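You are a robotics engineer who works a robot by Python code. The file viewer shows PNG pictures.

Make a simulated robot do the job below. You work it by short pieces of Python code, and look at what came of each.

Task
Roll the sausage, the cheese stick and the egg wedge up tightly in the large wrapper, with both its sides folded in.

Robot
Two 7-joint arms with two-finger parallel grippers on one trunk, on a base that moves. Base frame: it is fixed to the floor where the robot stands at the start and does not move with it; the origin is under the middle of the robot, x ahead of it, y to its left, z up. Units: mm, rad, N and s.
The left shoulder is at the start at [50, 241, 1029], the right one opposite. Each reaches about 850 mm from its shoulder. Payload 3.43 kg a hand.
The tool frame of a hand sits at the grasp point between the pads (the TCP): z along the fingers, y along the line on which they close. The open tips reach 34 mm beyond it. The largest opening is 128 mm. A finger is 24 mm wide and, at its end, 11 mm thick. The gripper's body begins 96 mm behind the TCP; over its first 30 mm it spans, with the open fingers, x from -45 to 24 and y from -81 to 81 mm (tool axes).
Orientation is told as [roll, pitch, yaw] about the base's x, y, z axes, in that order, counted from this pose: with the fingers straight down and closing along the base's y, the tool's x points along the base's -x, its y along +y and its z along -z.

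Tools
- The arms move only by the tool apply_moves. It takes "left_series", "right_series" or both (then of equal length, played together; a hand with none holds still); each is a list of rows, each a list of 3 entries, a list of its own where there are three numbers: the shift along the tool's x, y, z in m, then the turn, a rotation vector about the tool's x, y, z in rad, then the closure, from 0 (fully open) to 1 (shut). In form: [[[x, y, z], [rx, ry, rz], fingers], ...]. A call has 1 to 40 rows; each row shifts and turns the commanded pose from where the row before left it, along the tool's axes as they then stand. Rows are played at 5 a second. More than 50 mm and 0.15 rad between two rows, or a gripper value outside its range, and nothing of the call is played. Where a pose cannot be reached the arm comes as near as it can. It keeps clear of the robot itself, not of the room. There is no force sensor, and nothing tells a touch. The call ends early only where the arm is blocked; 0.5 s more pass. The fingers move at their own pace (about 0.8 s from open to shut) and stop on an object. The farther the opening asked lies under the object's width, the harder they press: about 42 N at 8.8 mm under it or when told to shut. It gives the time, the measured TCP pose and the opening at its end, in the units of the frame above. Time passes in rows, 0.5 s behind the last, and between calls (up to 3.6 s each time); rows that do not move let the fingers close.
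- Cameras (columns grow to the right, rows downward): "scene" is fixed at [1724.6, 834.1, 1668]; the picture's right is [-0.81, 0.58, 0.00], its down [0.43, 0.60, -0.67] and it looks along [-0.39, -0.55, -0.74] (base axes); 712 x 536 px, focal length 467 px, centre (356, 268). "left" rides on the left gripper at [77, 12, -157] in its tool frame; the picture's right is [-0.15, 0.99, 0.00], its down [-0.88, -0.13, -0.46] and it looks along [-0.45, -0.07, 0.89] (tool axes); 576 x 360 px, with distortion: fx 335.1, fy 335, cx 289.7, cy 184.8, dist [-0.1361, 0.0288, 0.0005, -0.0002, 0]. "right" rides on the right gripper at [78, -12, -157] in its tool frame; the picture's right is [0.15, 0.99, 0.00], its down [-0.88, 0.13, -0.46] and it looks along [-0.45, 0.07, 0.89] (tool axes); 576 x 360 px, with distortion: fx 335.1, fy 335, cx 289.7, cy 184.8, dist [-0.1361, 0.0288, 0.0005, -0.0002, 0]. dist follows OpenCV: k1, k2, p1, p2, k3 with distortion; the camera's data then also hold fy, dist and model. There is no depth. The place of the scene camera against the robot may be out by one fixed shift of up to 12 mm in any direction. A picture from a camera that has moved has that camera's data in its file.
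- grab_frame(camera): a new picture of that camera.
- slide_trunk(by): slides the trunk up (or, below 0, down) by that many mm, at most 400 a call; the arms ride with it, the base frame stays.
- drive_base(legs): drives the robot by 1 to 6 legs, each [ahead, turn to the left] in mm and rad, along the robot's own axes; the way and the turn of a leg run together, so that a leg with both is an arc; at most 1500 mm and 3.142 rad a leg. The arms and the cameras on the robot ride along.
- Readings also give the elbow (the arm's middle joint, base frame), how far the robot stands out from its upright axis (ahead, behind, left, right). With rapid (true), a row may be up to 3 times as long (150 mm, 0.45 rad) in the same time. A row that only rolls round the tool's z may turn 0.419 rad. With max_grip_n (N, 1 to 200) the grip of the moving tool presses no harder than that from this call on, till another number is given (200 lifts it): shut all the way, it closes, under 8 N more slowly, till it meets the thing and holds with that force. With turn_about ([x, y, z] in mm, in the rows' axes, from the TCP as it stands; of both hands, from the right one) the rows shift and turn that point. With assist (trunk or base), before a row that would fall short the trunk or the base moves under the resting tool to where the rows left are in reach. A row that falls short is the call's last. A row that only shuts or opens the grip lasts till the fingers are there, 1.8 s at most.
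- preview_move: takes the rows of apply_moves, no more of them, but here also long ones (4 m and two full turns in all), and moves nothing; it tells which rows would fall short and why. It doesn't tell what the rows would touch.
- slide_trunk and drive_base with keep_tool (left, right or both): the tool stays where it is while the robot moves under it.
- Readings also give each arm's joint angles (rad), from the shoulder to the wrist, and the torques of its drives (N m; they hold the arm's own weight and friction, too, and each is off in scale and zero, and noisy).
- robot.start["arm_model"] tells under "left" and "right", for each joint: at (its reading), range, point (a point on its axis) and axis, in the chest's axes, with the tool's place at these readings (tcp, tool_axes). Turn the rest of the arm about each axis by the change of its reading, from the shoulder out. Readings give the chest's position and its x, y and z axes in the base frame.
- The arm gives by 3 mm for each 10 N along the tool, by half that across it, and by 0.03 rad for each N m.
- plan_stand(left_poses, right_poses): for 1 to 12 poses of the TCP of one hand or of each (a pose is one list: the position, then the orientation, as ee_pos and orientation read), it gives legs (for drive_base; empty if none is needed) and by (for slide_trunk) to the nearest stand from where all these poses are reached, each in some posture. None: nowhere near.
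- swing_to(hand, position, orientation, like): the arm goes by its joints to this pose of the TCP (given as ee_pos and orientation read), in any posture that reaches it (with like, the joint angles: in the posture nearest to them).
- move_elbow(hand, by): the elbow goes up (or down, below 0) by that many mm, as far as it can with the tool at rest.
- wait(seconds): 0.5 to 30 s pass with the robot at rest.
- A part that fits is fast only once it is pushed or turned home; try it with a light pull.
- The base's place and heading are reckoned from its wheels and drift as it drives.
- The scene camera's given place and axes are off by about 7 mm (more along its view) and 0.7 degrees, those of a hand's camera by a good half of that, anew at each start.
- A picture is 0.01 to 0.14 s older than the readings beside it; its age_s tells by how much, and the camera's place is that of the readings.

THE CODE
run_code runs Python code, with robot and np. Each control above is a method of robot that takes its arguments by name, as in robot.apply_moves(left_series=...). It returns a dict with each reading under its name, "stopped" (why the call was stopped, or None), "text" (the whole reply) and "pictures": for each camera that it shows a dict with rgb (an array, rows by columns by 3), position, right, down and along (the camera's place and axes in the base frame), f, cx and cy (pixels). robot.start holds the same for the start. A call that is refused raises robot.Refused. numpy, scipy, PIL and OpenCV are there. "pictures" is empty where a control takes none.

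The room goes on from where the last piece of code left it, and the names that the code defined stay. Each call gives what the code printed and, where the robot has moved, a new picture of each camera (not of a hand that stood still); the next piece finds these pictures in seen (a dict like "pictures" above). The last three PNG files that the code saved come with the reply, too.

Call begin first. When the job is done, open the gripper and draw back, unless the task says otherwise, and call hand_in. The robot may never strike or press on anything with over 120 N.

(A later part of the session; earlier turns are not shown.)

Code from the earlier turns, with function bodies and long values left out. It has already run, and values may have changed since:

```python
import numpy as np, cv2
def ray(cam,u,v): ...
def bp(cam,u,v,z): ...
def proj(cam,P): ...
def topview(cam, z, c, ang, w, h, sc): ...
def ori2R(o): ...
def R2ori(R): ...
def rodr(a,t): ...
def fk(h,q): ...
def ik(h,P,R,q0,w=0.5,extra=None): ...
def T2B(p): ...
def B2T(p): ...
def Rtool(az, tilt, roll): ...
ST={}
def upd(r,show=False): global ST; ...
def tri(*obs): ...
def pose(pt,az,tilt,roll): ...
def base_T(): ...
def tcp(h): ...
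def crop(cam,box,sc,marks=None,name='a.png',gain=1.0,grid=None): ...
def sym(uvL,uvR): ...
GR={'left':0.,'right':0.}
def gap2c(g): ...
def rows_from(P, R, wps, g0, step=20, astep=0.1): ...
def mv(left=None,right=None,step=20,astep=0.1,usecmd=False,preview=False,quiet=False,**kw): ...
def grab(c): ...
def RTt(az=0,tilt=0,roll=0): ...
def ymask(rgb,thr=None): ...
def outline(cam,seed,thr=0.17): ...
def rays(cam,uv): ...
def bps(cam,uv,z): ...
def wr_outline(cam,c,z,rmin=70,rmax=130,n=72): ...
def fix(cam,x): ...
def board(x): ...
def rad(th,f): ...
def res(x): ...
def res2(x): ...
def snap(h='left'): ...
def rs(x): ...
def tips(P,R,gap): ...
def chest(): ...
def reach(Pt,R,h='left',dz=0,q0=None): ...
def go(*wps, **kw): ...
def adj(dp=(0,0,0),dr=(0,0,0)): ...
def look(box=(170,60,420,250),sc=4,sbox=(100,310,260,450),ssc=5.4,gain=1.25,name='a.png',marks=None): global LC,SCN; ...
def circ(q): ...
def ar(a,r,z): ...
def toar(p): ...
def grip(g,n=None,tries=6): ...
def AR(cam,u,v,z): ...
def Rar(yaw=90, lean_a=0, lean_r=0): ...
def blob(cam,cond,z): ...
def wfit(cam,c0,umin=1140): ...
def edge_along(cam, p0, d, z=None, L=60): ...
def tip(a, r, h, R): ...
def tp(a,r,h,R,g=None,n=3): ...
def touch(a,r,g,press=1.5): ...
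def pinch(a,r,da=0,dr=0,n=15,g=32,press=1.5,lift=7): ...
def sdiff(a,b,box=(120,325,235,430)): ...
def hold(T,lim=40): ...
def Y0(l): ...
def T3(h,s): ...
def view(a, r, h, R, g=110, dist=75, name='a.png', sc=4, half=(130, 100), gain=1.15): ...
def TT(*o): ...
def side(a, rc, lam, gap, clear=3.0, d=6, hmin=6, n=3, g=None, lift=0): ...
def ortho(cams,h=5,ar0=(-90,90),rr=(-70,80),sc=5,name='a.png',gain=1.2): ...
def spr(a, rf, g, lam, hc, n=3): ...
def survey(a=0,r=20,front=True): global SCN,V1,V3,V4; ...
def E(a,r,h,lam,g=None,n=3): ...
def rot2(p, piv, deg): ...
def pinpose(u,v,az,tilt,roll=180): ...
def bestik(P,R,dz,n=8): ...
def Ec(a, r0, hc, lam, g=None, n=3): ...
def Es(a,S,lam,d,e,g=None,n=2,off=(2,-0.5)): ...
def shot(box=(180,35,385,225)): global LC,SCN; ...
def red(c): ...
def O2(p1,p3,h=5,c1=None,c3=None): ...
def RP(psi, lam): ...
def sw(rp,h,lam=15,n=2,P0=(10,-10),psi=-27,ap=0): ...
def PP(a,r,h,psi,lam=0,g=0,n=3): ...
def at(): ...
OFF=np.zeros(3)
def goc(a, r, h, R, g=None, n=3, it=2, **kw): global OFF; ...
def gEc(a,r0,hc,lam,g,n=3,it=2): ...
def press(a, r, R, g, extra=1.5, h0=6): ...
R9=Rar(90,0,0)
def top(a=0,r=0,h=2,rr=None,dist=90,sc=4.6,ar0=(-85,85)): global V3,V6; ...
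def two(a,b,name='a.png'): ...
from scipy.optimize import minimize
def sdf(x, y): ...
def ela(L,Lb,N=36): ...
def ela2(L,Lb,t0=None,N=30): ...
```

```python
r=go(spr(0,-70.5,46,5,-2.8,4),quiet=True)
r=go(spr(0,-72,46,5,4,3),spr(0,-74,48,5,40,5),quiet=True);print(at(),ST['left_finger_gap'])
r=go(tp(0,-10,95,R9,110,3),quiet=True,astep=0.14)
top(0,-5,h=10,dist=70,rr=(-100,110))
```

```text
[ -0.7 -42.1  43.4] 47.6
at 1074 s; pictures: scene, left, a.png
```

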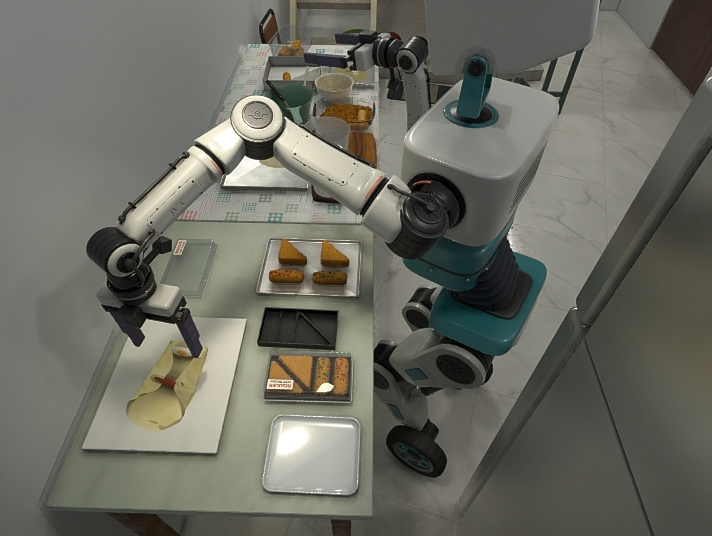

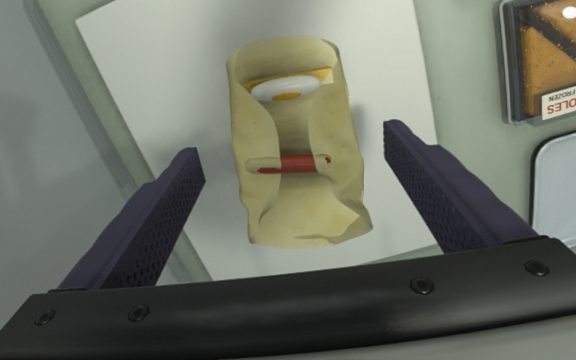

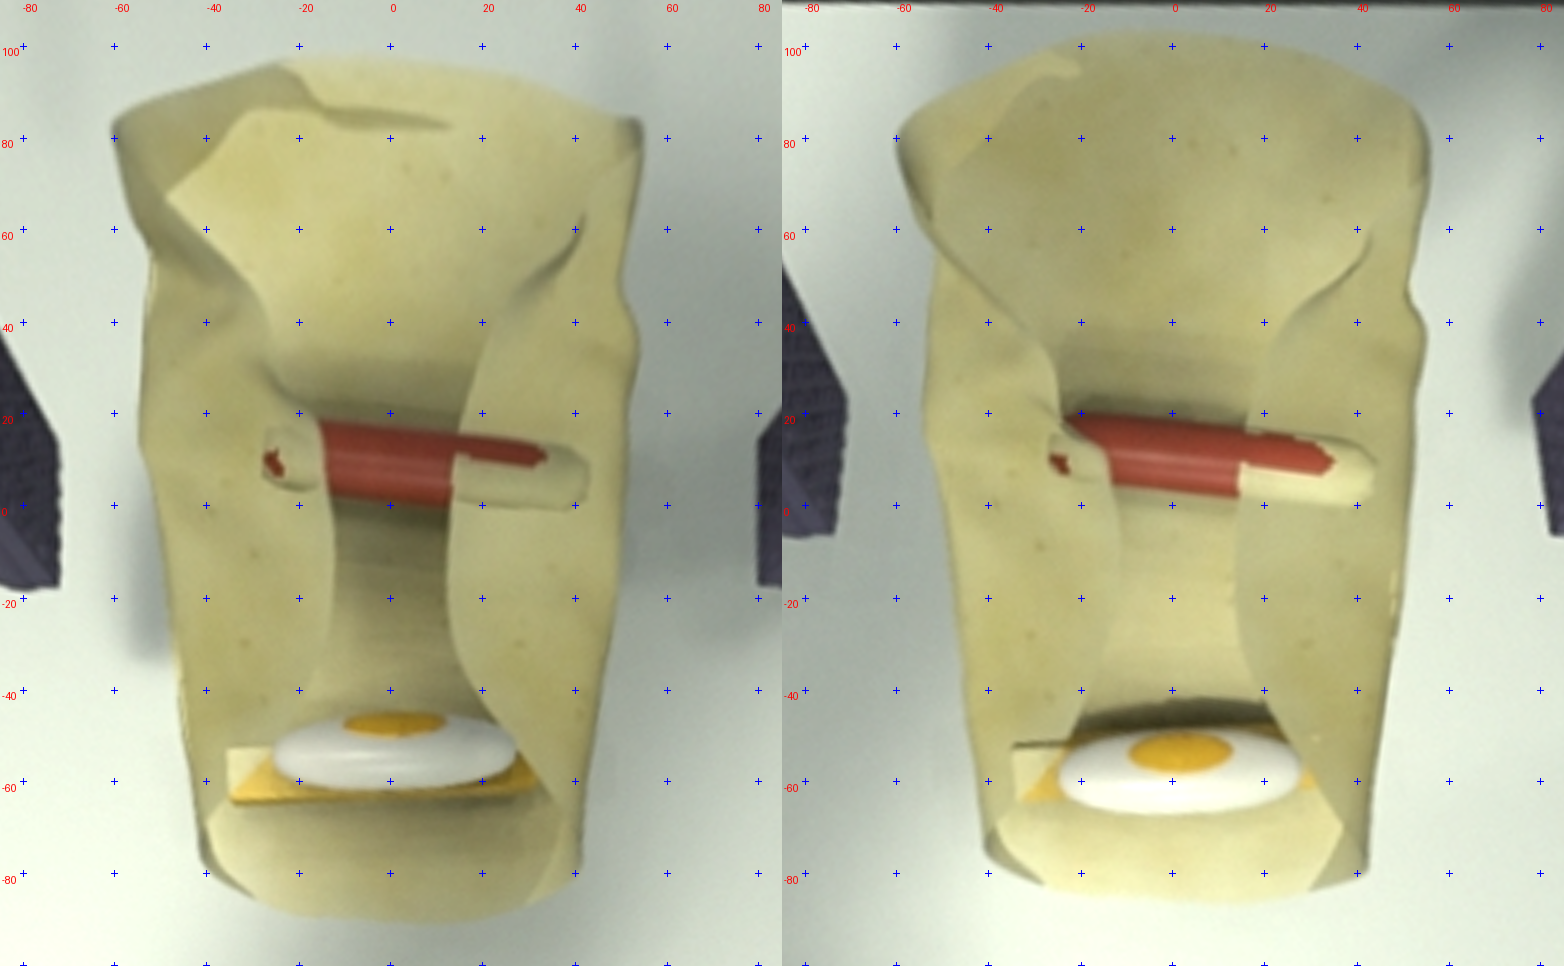

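```python
def setgap(g):
    for i in range(5):
        upd(robot.apply_moves(left_series=[[[0,0,0],[0,0,0],gap2c(g)]],max_grip_n=200));GR['left']=gap2c(g)
        if abs(ST['left_finger_gap']-g)<1.2: break
    print('gap set',ST['left_finger_gap'])
RS=RP(-5.5,0)
r=go(tp(0,9.4,90,RS,23,3),quiet=True,astep=0.14,max_grip_n=200);setgap(23)
goc(-0.5,9.4,28,RS,23,n=4)
goc(-0.5,9.4,5,RS,23,n=5)
look(box=(190,60,400,260),sc=3.6,sbox=(120,325,240,425),ssc=7.3,name='b.png')
grip(5,6)
goc(-3,4,5.2,RP(-2,0),5,n=5,it=1)
goc(-7,4,5,RP(0,0),5,n=4)
look(box=(190,60,400,260),sc=3.6,sbox=(120,325,240,425),ssc=7.3)
```

```text
gap set 23.2
at [-1.  10.4 29.8] off [-0.9  2.2 -0.5] gap 23.2
at [-0.5  9.2  4.4] off [-1.   1.7 -1.8] gap 23.2
gap 14.5
at [-2.3  4.   6.3] off [-0.3  1.7 -0.7] gap 14.5
at [-7.1  3.   6.3] off [-0.7  0.3 -0.1] gap 14.5
at 1086 s; pictures: scene, left, b.png, a.png
```

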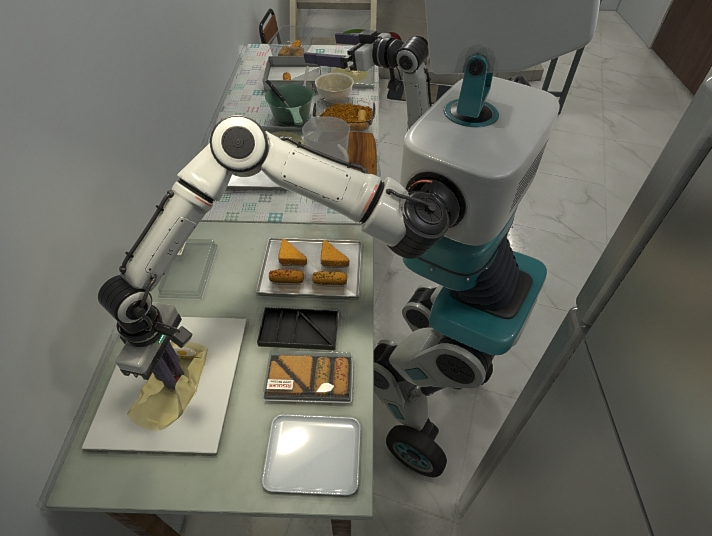

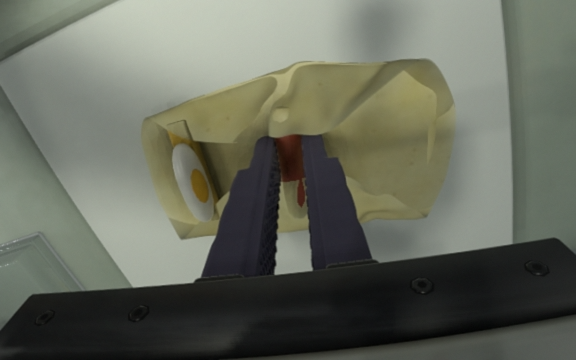

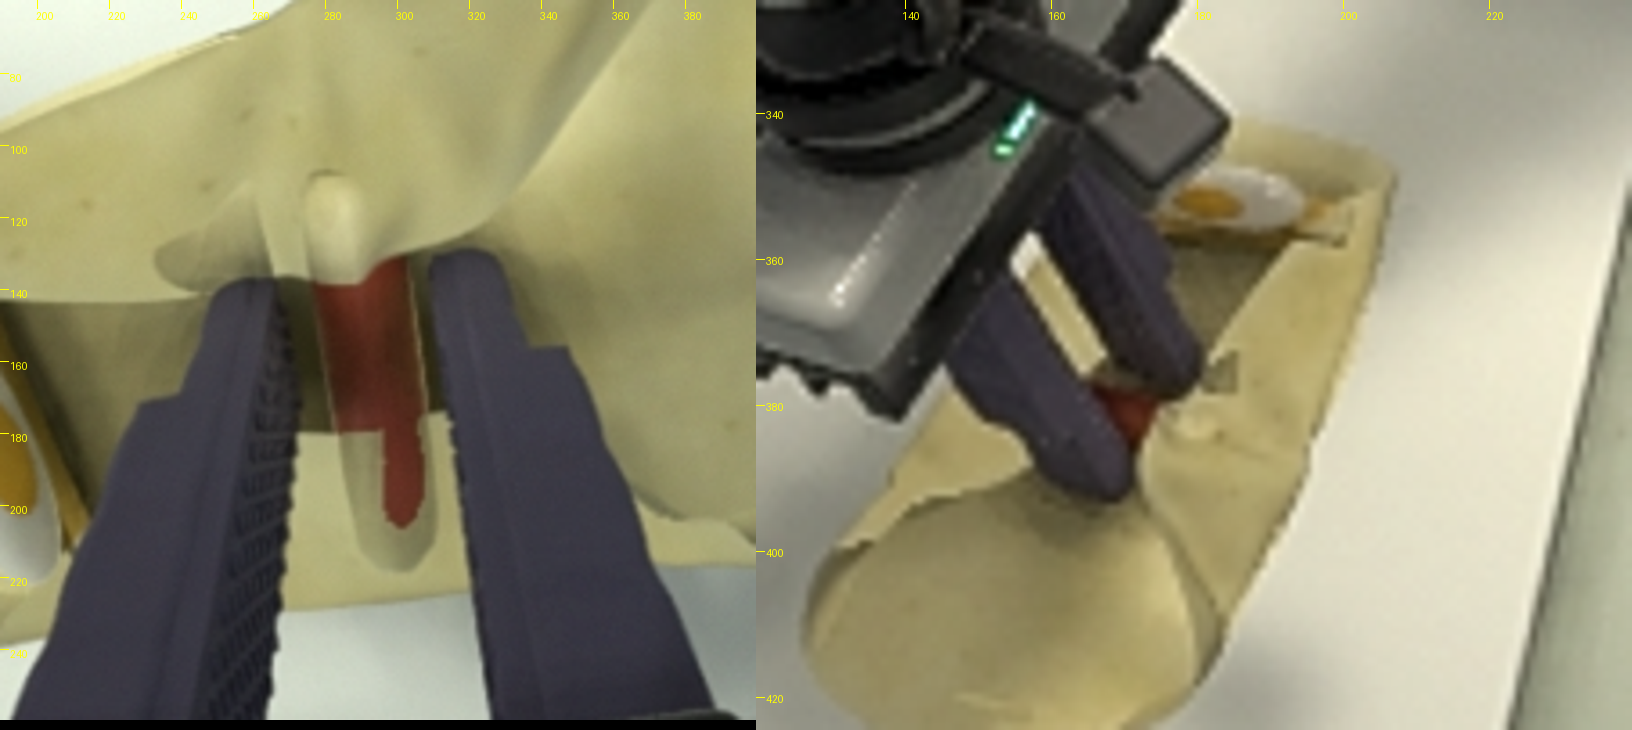

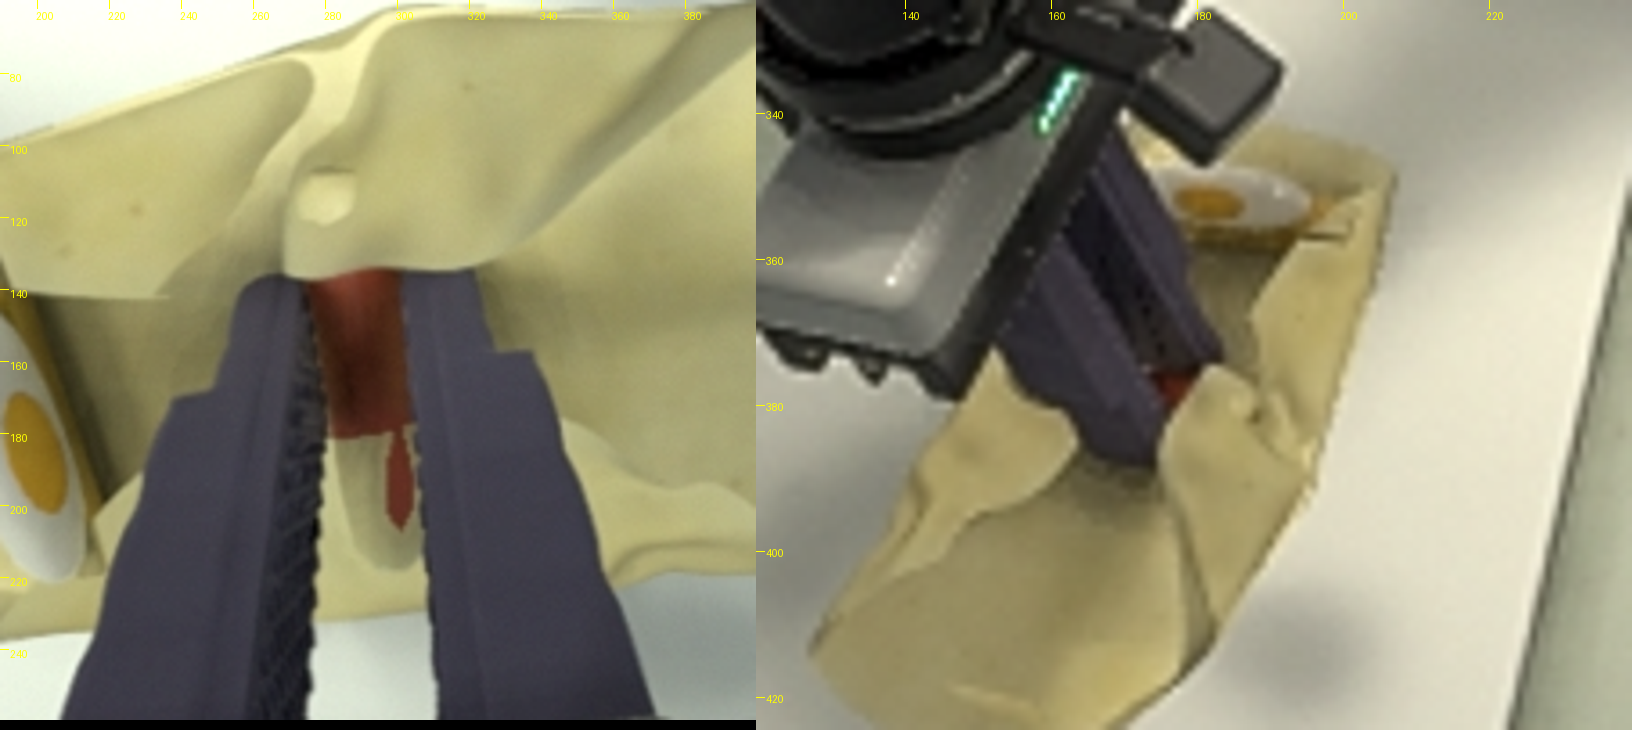

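```python
goc(-7,4,4.2,RP(0,0),5,n=2,it=1)
setgap(20)
c=np.array([-7,4,4.2])-OFF
r=go(tp(c[0],c[1],16,Y0(0),20,4),tp(c[0],c[1],60,Y0(0),20,4),quiet=True)
r=go(tp(0,-10,95,R9,110,3),quiet=True,astep=0.14)
top(0,-5,h=10,dist=70,rr=(-100,110))
```

```text
at [-6.9  4.9  3.5] off [-0.6  1.2 -0.8] gap 14.5
gap set 19.7
at 1094 s; pictures: scene, left, a.png
```

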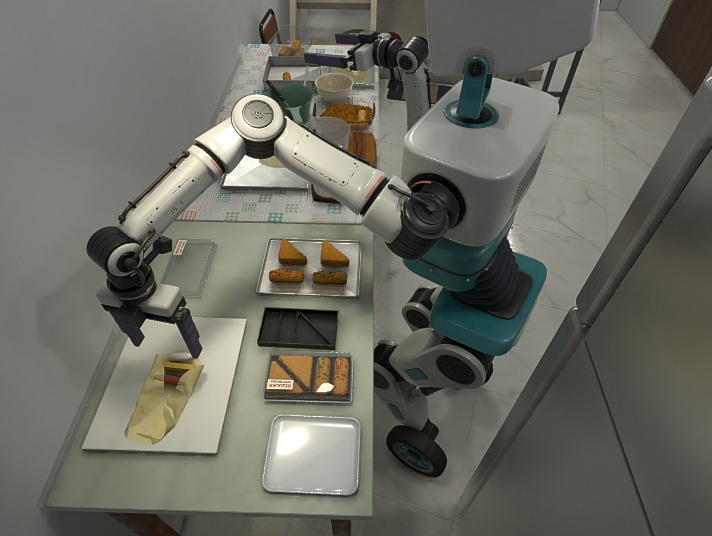

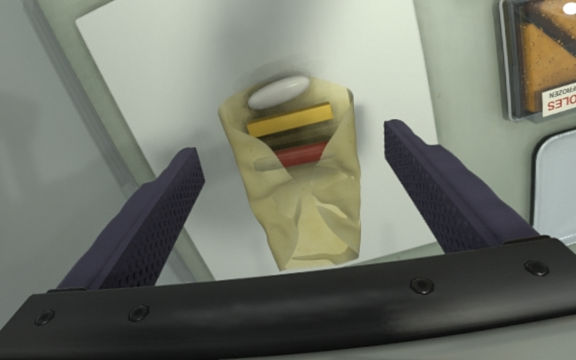

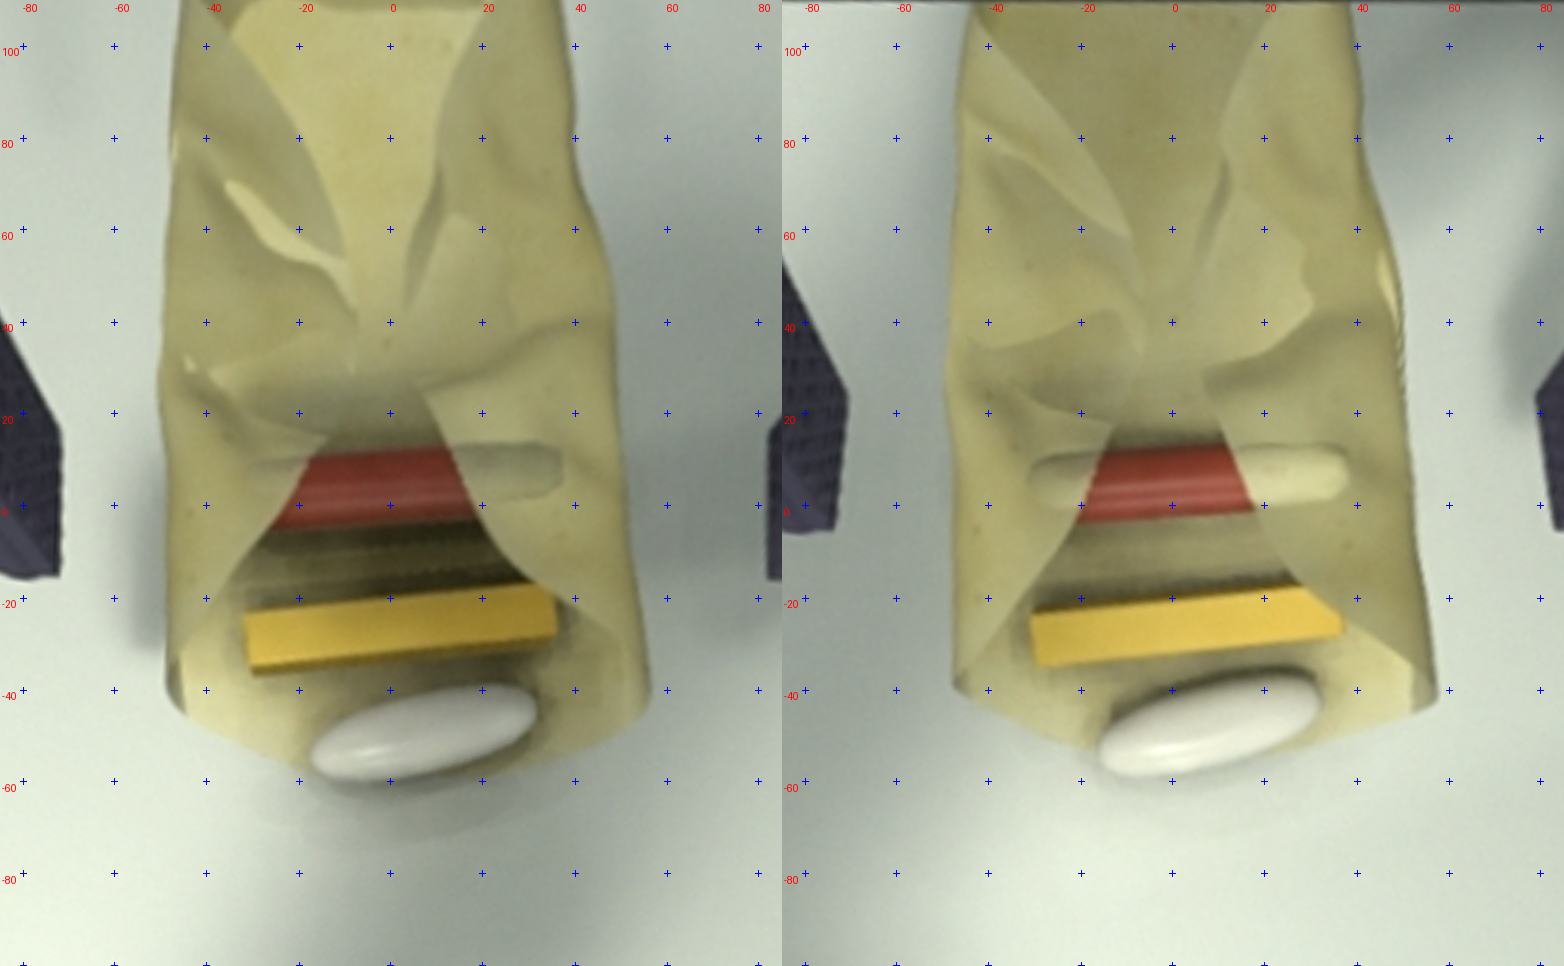

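```python
RG=Rar(103,0,0)
r=go(tp(7.7,-50,60,RG,62,3),quiet=True);setgap(62)
goc(7.7,-50,22,RG,62,n=3)
goc(7.7,-50,3.8,RG,62,n=4)
look(box=(190,60,400,260),sc=3.6,sbox=(120,325,240,425),ssc=7.3,name='b.png')
grip(40,4);hG=at()[2]
r=go(tp(7.7,-52,12,RG,40,3),tp(7.7,-56,35,RG,40,3),quiet=True)
look(box=(190,60,400,260),sc=3.6,sbox=(120,325,240,425),ssc=7.3)
```

```text
gap set 61.7
at [  8.2 -50.2  23.1] off [-0.9  1.4  0. ] gap 61.7
at [  7.9 -49.5   3.6] off [-0.7  1.9 -0.2] gap 61.7
gap 50.8
at 1101 s; pictures: scene, left, b.png, a.png
```

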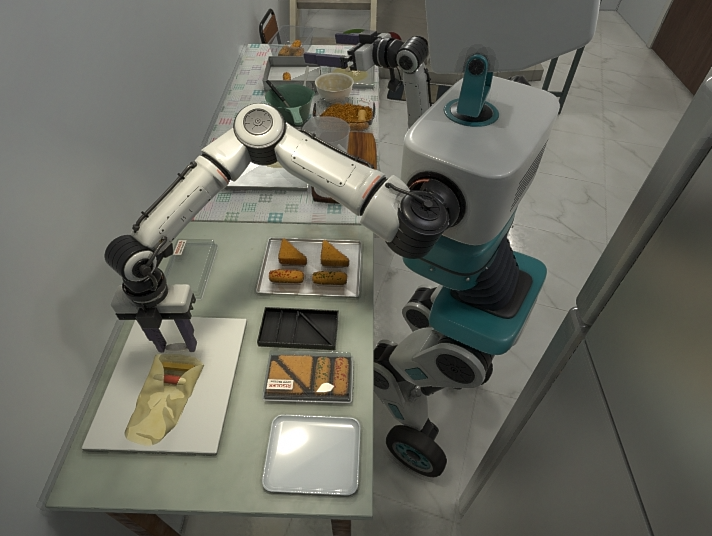

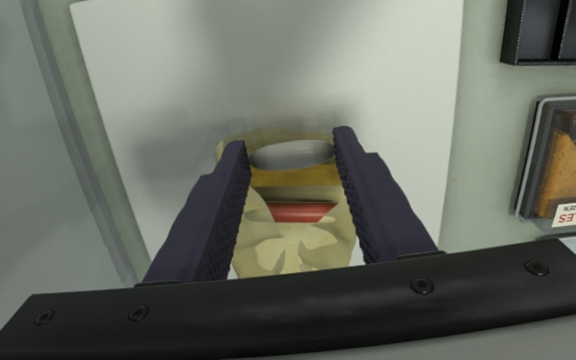

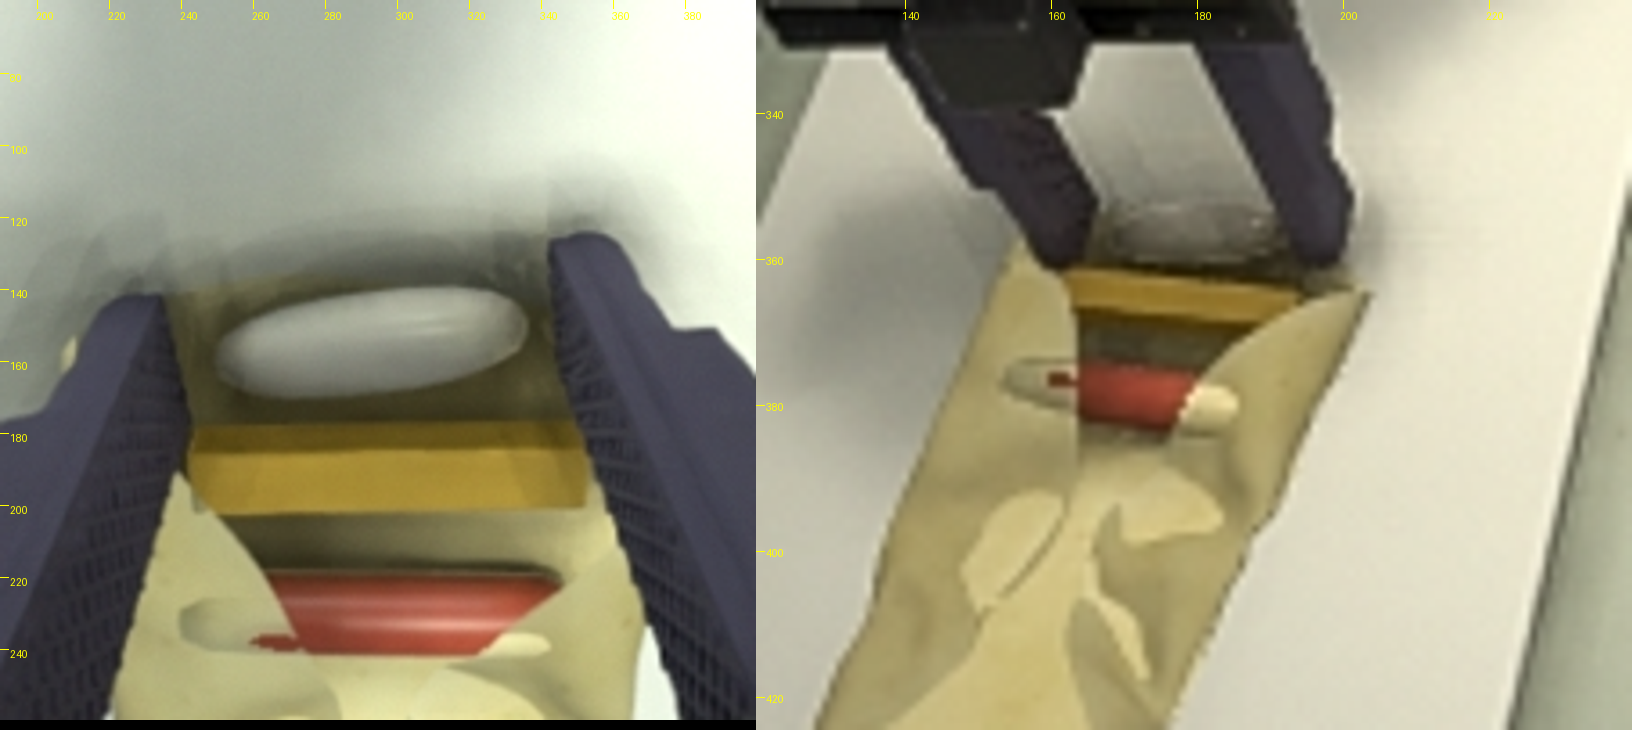

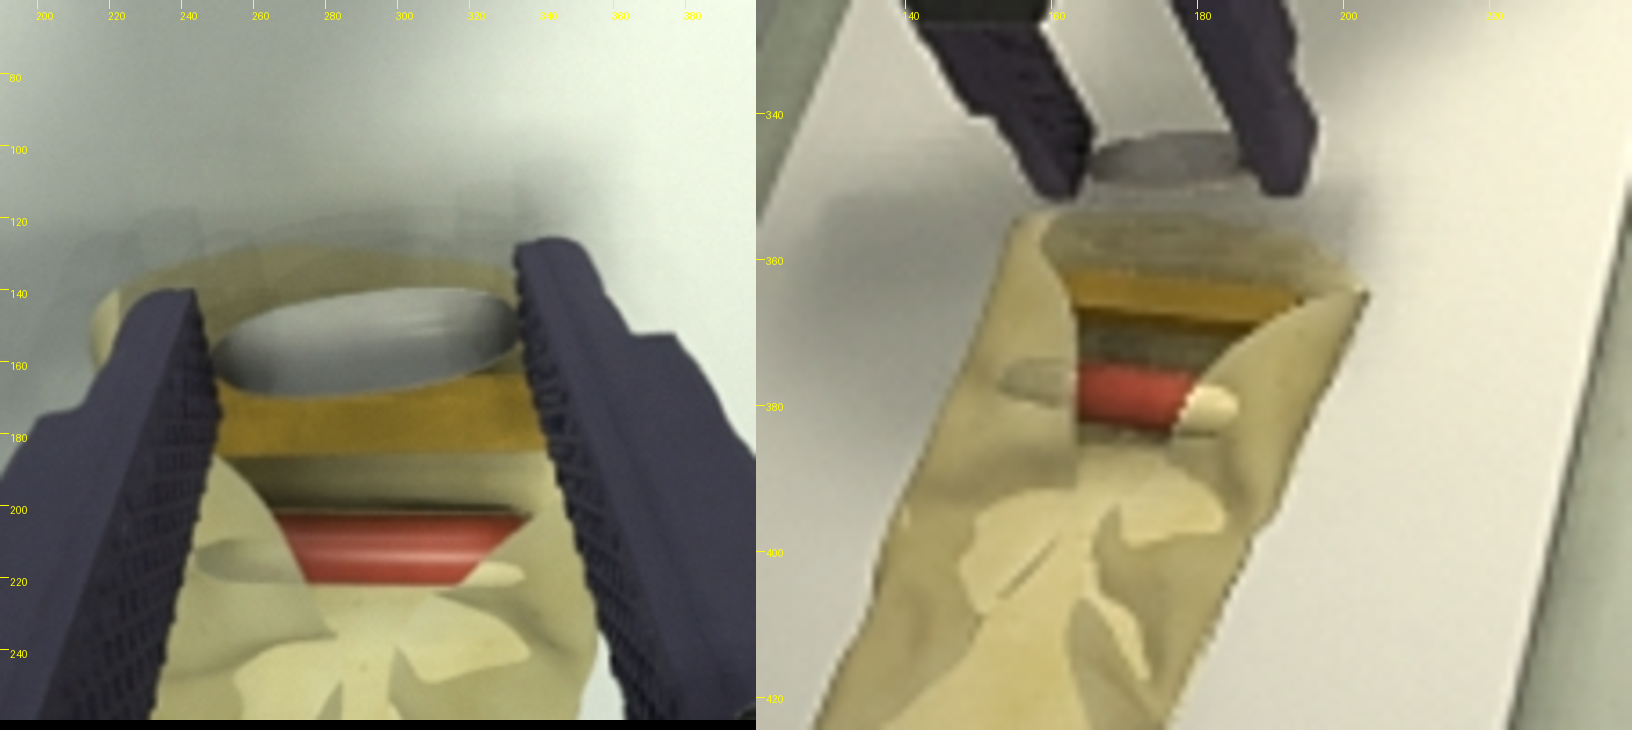

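```python
RG=Rar(95.5,0,0)
goc(0,-25.5,28,RG,40,n=5)
goc(0,-25.5,18,RG,40,n=4,it=1)
goc(0,-25.5,15.5,RG,40,n=3,it=1)
look(box=(190,60,400,260),sc=3.6,sbox=(120,325,240,425),ssc=7.3,name='b.png')
grip(57,4)
c=np.array([0,-25.5,15.5])-OFF
r=go(tp(c[0],c[1]-3,c[2]+10,RG,57,4),tp(c[0],c[1]-8,60,RG,57,4),quiet=True)
setgap(110)
top(0,-5,h=14,dist=55,rr=(-70,70),sc=5.4)
```

```text
at [  1.2 -26.4  27.7] off [-0.2  1.9 -0.4] gap 50.8
at [ -0.8 -25.3  18.3] off [-1.   2.1 -0.1] gap 50.8
at [ -0.2 -25.2  14.8] off [-1.2  2.4 -0.8] gap 50.8
gap 57.0
gap set 109.7
at 1111 s; pictures: scene, left, b.png, a.png
```

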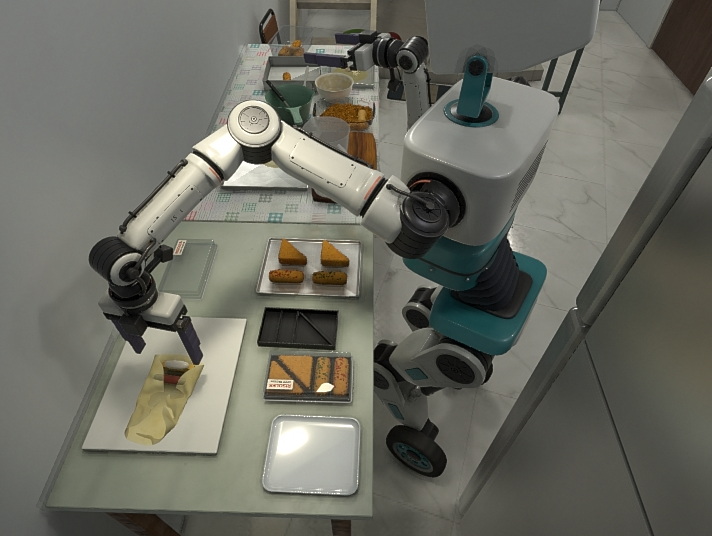

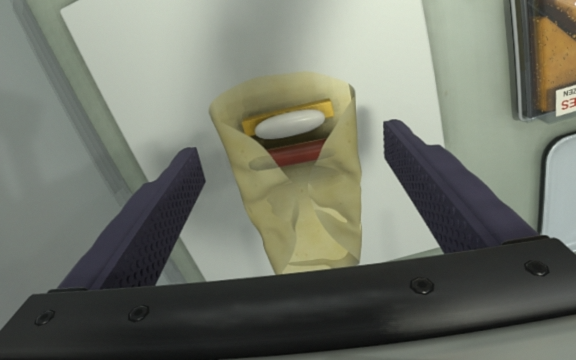

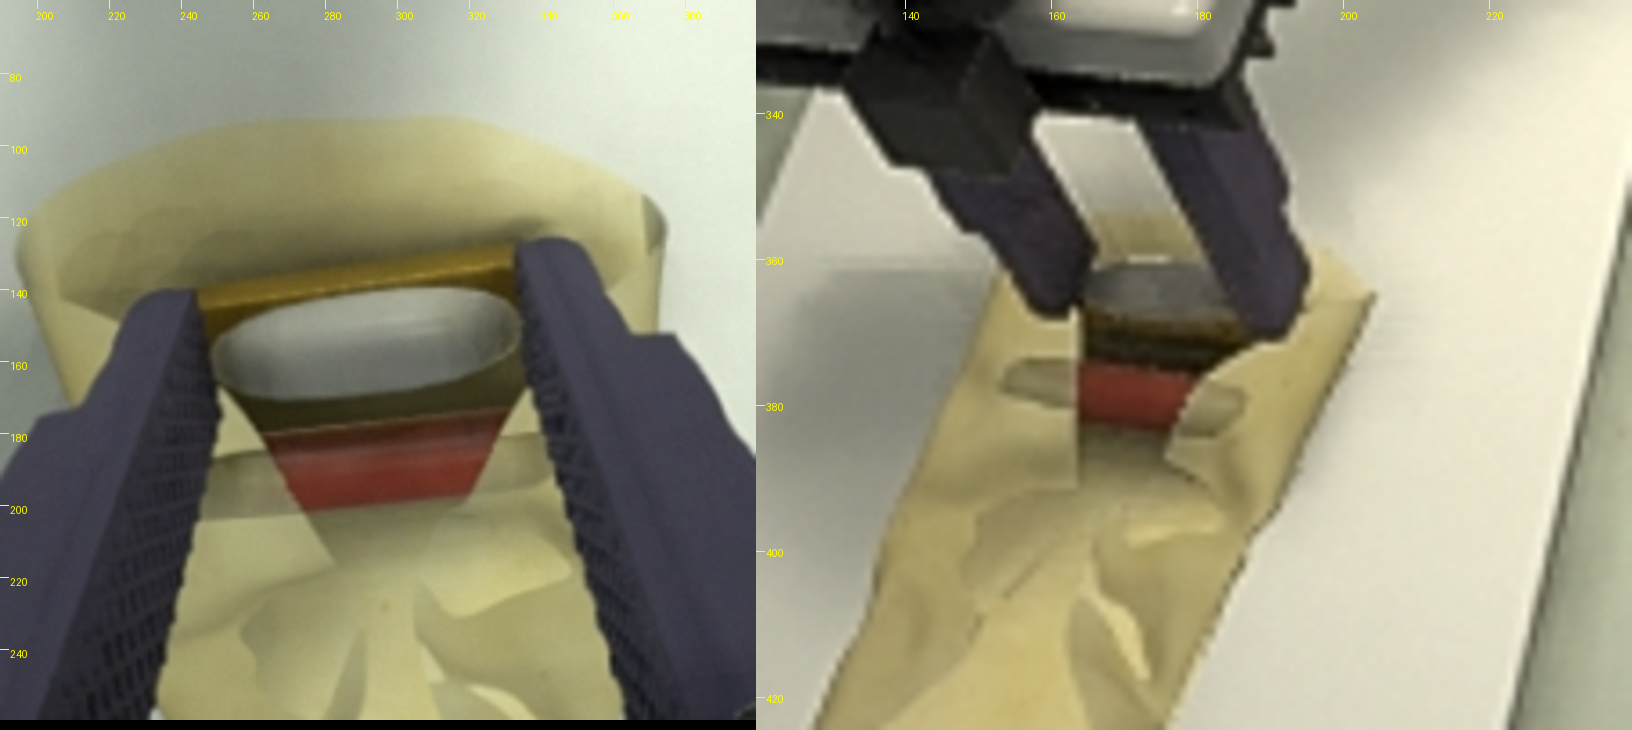

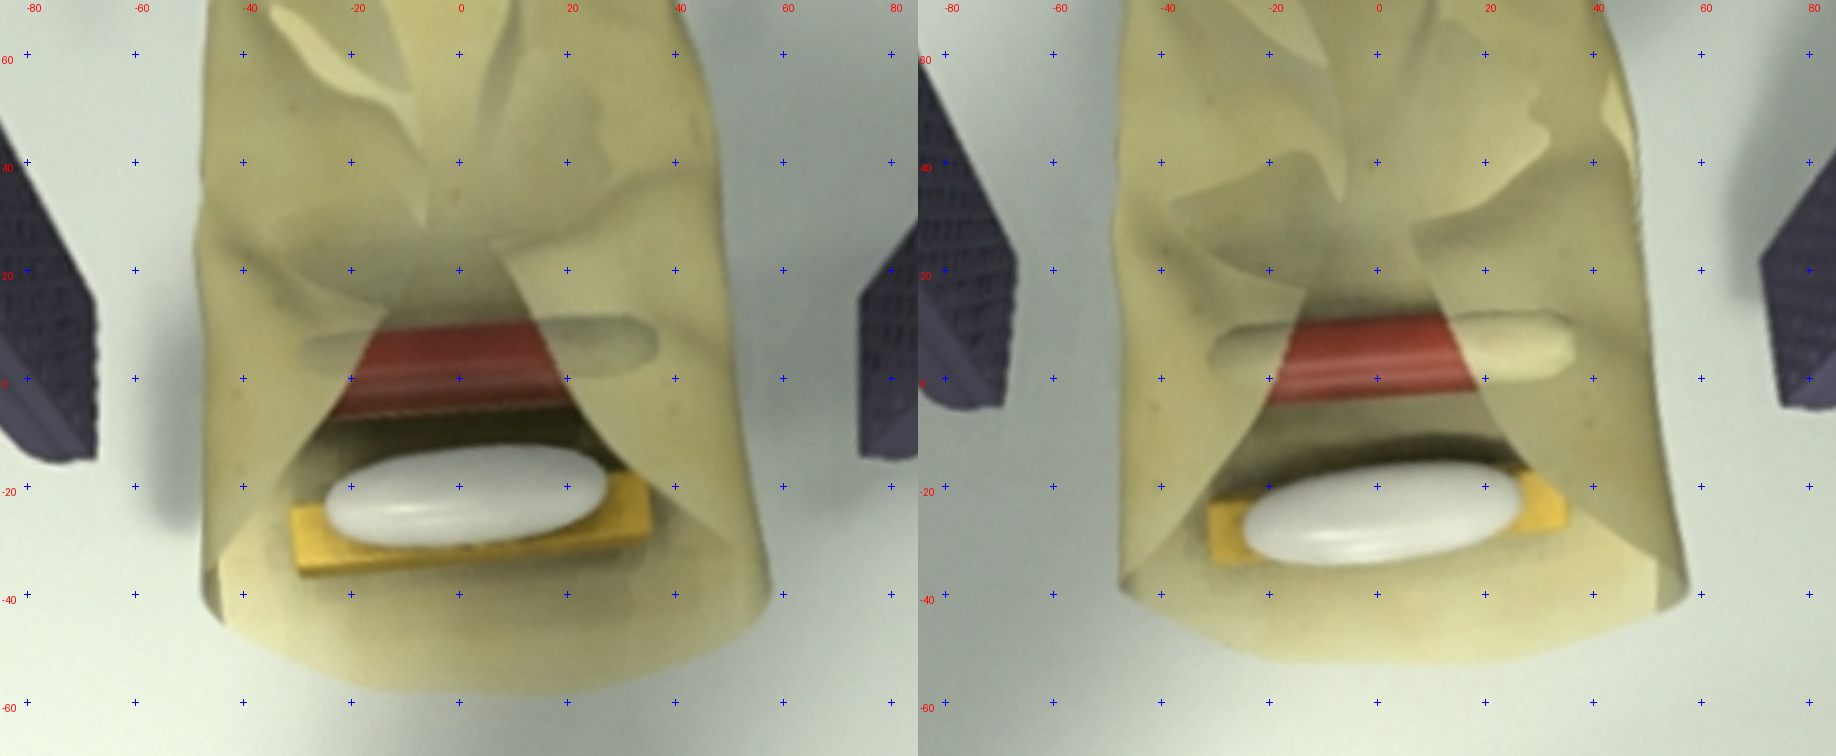

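```python
R4=RP(4,0)
r=go(tp(3,-47,90,R4,0,3),quiet=True,astep=0.14);setgap(0)
goc(3,-47,25,R4,0,n=4)
goc(3,-47,4.5,R4,0,n=4)
goc(2,-28,4.5,R4,0,n=10,it=1)
look(box=(200,60,420,260),sc=3.6,sbox=(110,335,230,450),ssc=6.5)
```

```text
gap set 0.1
at [  2.8 -46.3  24.9] off [-0.9  3.5  0. ] gap 0.1
at [  3.7 -47.1   3.1] off [-0.2  3.2 -2.3] gap 0.1
at [  1.8 -28.1   6.2] off [-0.4  3.1 -0.6] gap 0.1
at 1120 s; pictures: scene, left, a.png
```

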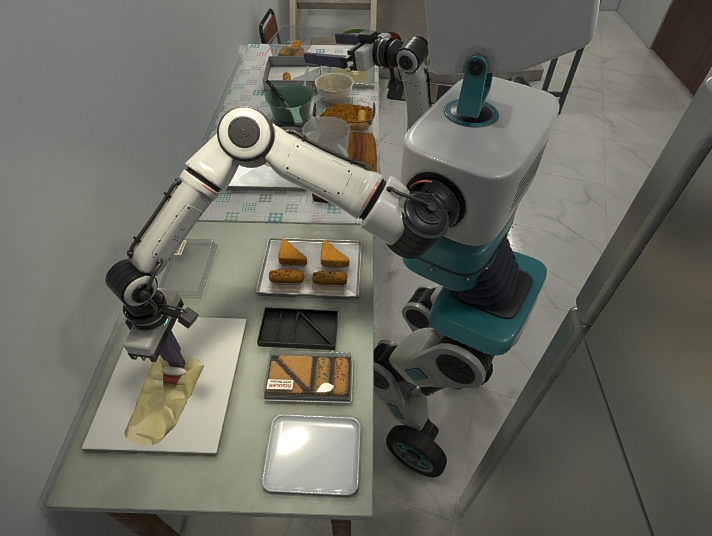

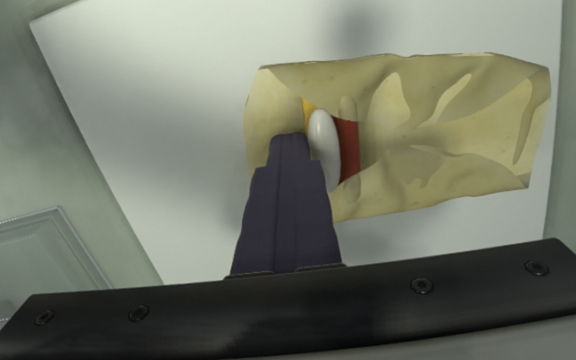

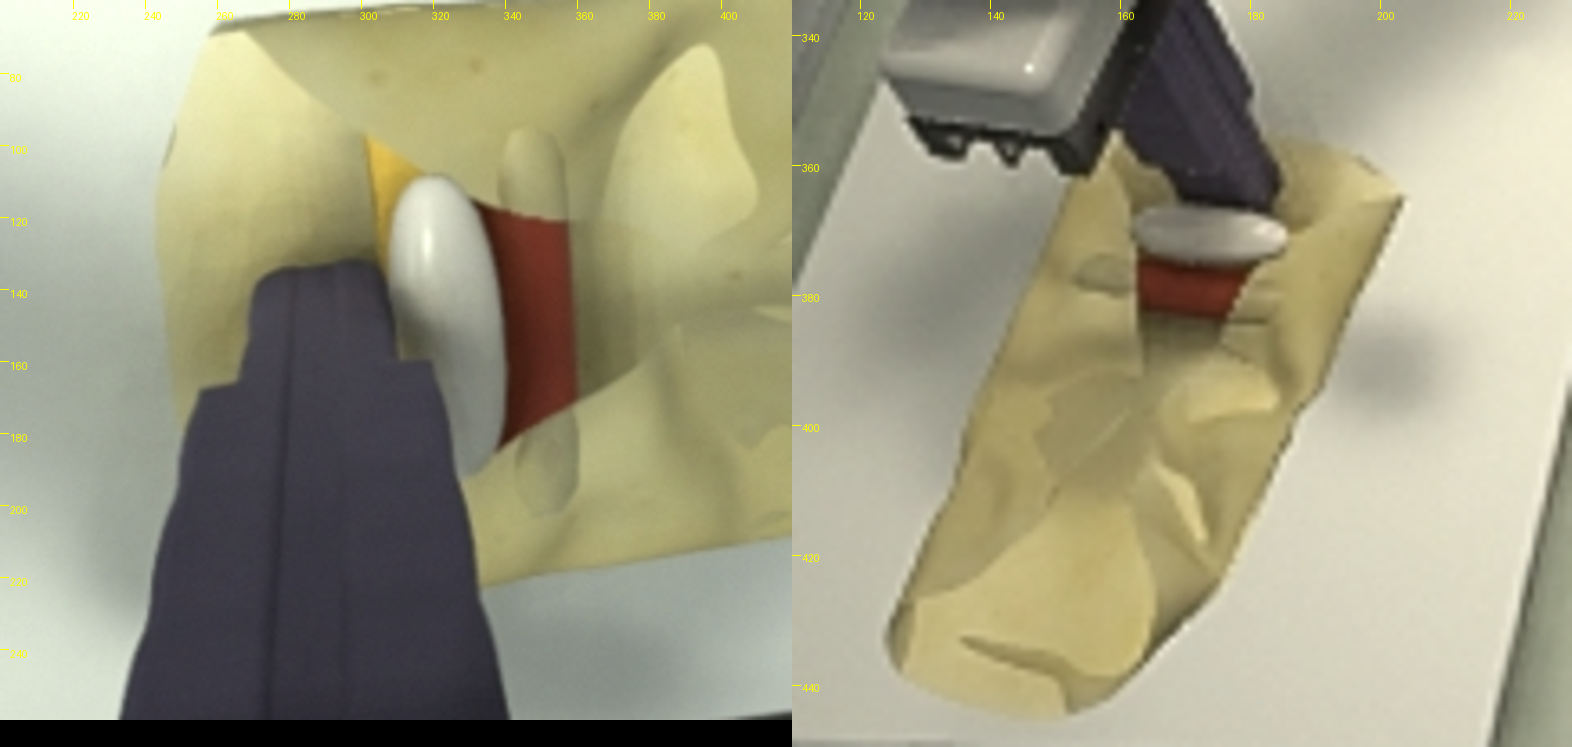

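```python
def sprp(a,rf,g,lam,hc,n=3,psi=4,off=(-0.4,3.0,0)):
    s,c=np.sin(np.radians(lam)),np.cos(np.radians(lam));d=(g/2+5.5)*c*(1 if lam>=0 else -1)
    return tp(a-d*np.sin(np.radians(psi))-off[0],rf+d*np.cos(np.radians(psi))-off[1],hc+(g/2+11)*abs(s)-off[2],RP(psi,lam),g,n)
r=go(sprp(3,-43,0,10,3,3),sprp(3,-43,6,10,3,3),quiet=True);print(at(),ST['left_finger_gap'])
r=go(sprp(3,-43,6,10,-2,4),quiet=True);print(at(),ST['left_finger_gap'])
r=go(sprp(3,-43,12,9,-2,4),sprp(3,-43,18,8,-2,4),sprp(3,-43,23,7.5,-2,4),quiet=True);print(at(),ST['left_finger_gap'])
look(box=(200,60,420,260),sc=3.6,sbox=(110,335,230,450),ssc=6.5)
```

```text
[  4.2 -35.4   3.8] 6.0
[  2.7 -35.5   2.9] 5.9
[  2.5 -26.9   2.2] 25.7
at 1127 s; pictures: scene, left, a.png
```

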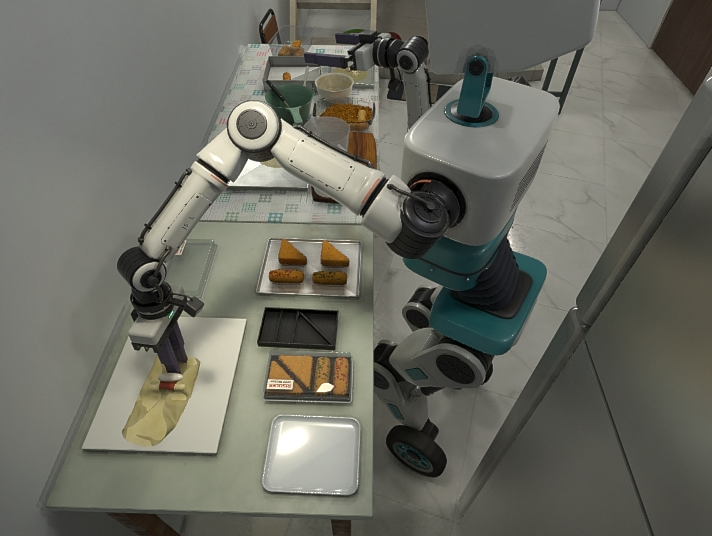

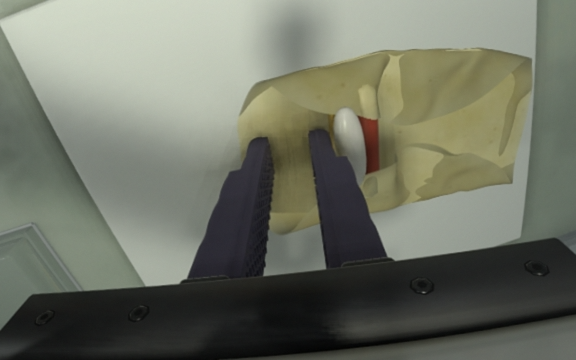

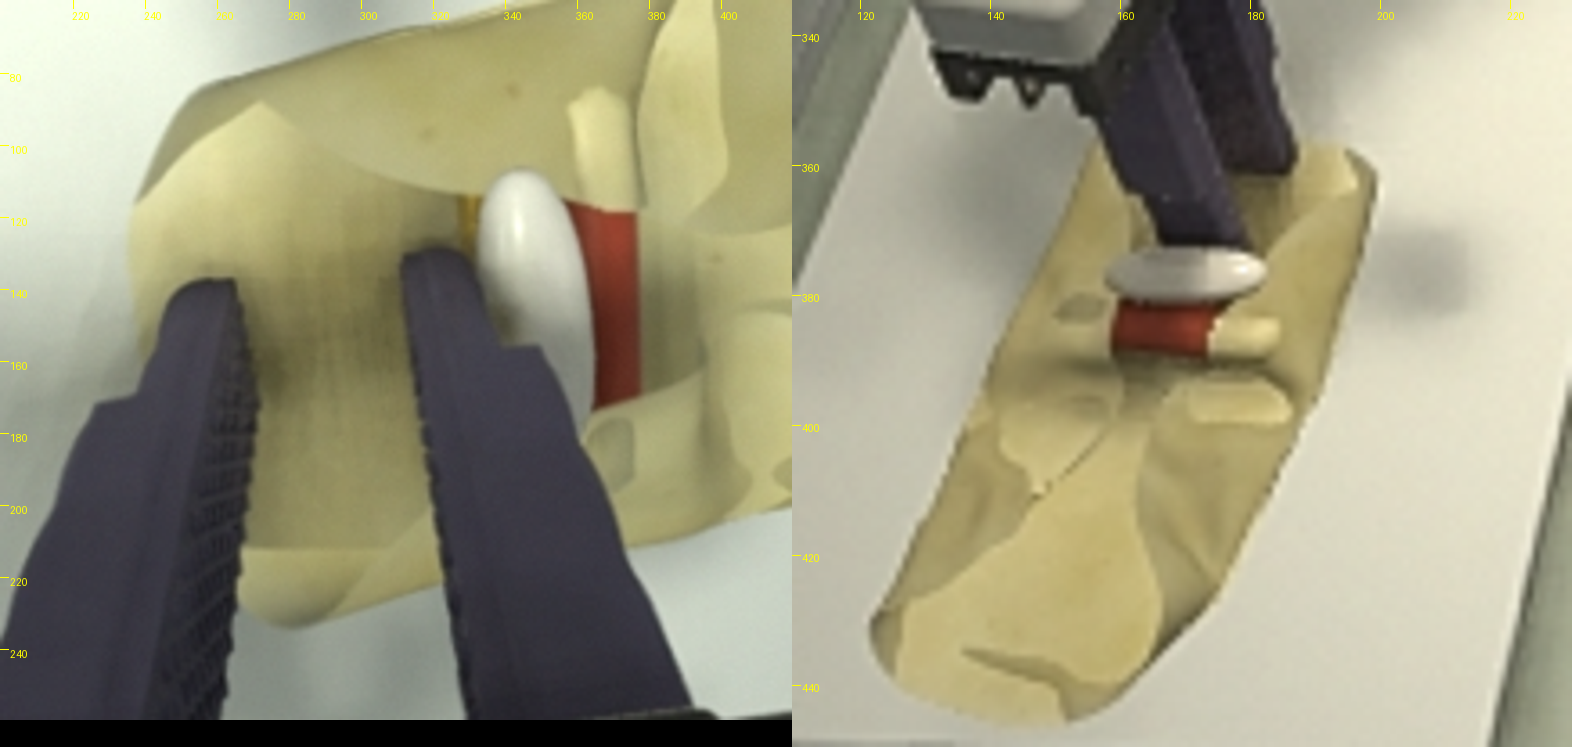

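```python
r=go(sprp(3,-43,29,7,-2,4),sprp(3,-43,34,6.5,-2,4),quiet=True);print(at(),ST['left_finger_gap'])
look(box=(200,60,420,260),sc=3.6,sbox=(110,335,230,450),ssc=6.5,name='b.png')
r=go(sprp(3,-43,40,6,-2,5),quiet=True);print(at(),ST['left_finger_gap'])
look(box=(200,60,420,260),sc=3.6,sbox=(110,335,230,450),ssc=6.5)
```

```text
[  2.6 -22.2   3.5] 37.0
[  2.5 -19.8   2. ] 38.6
at 1131 s; pictures: scene, left, b.png, a.png
```

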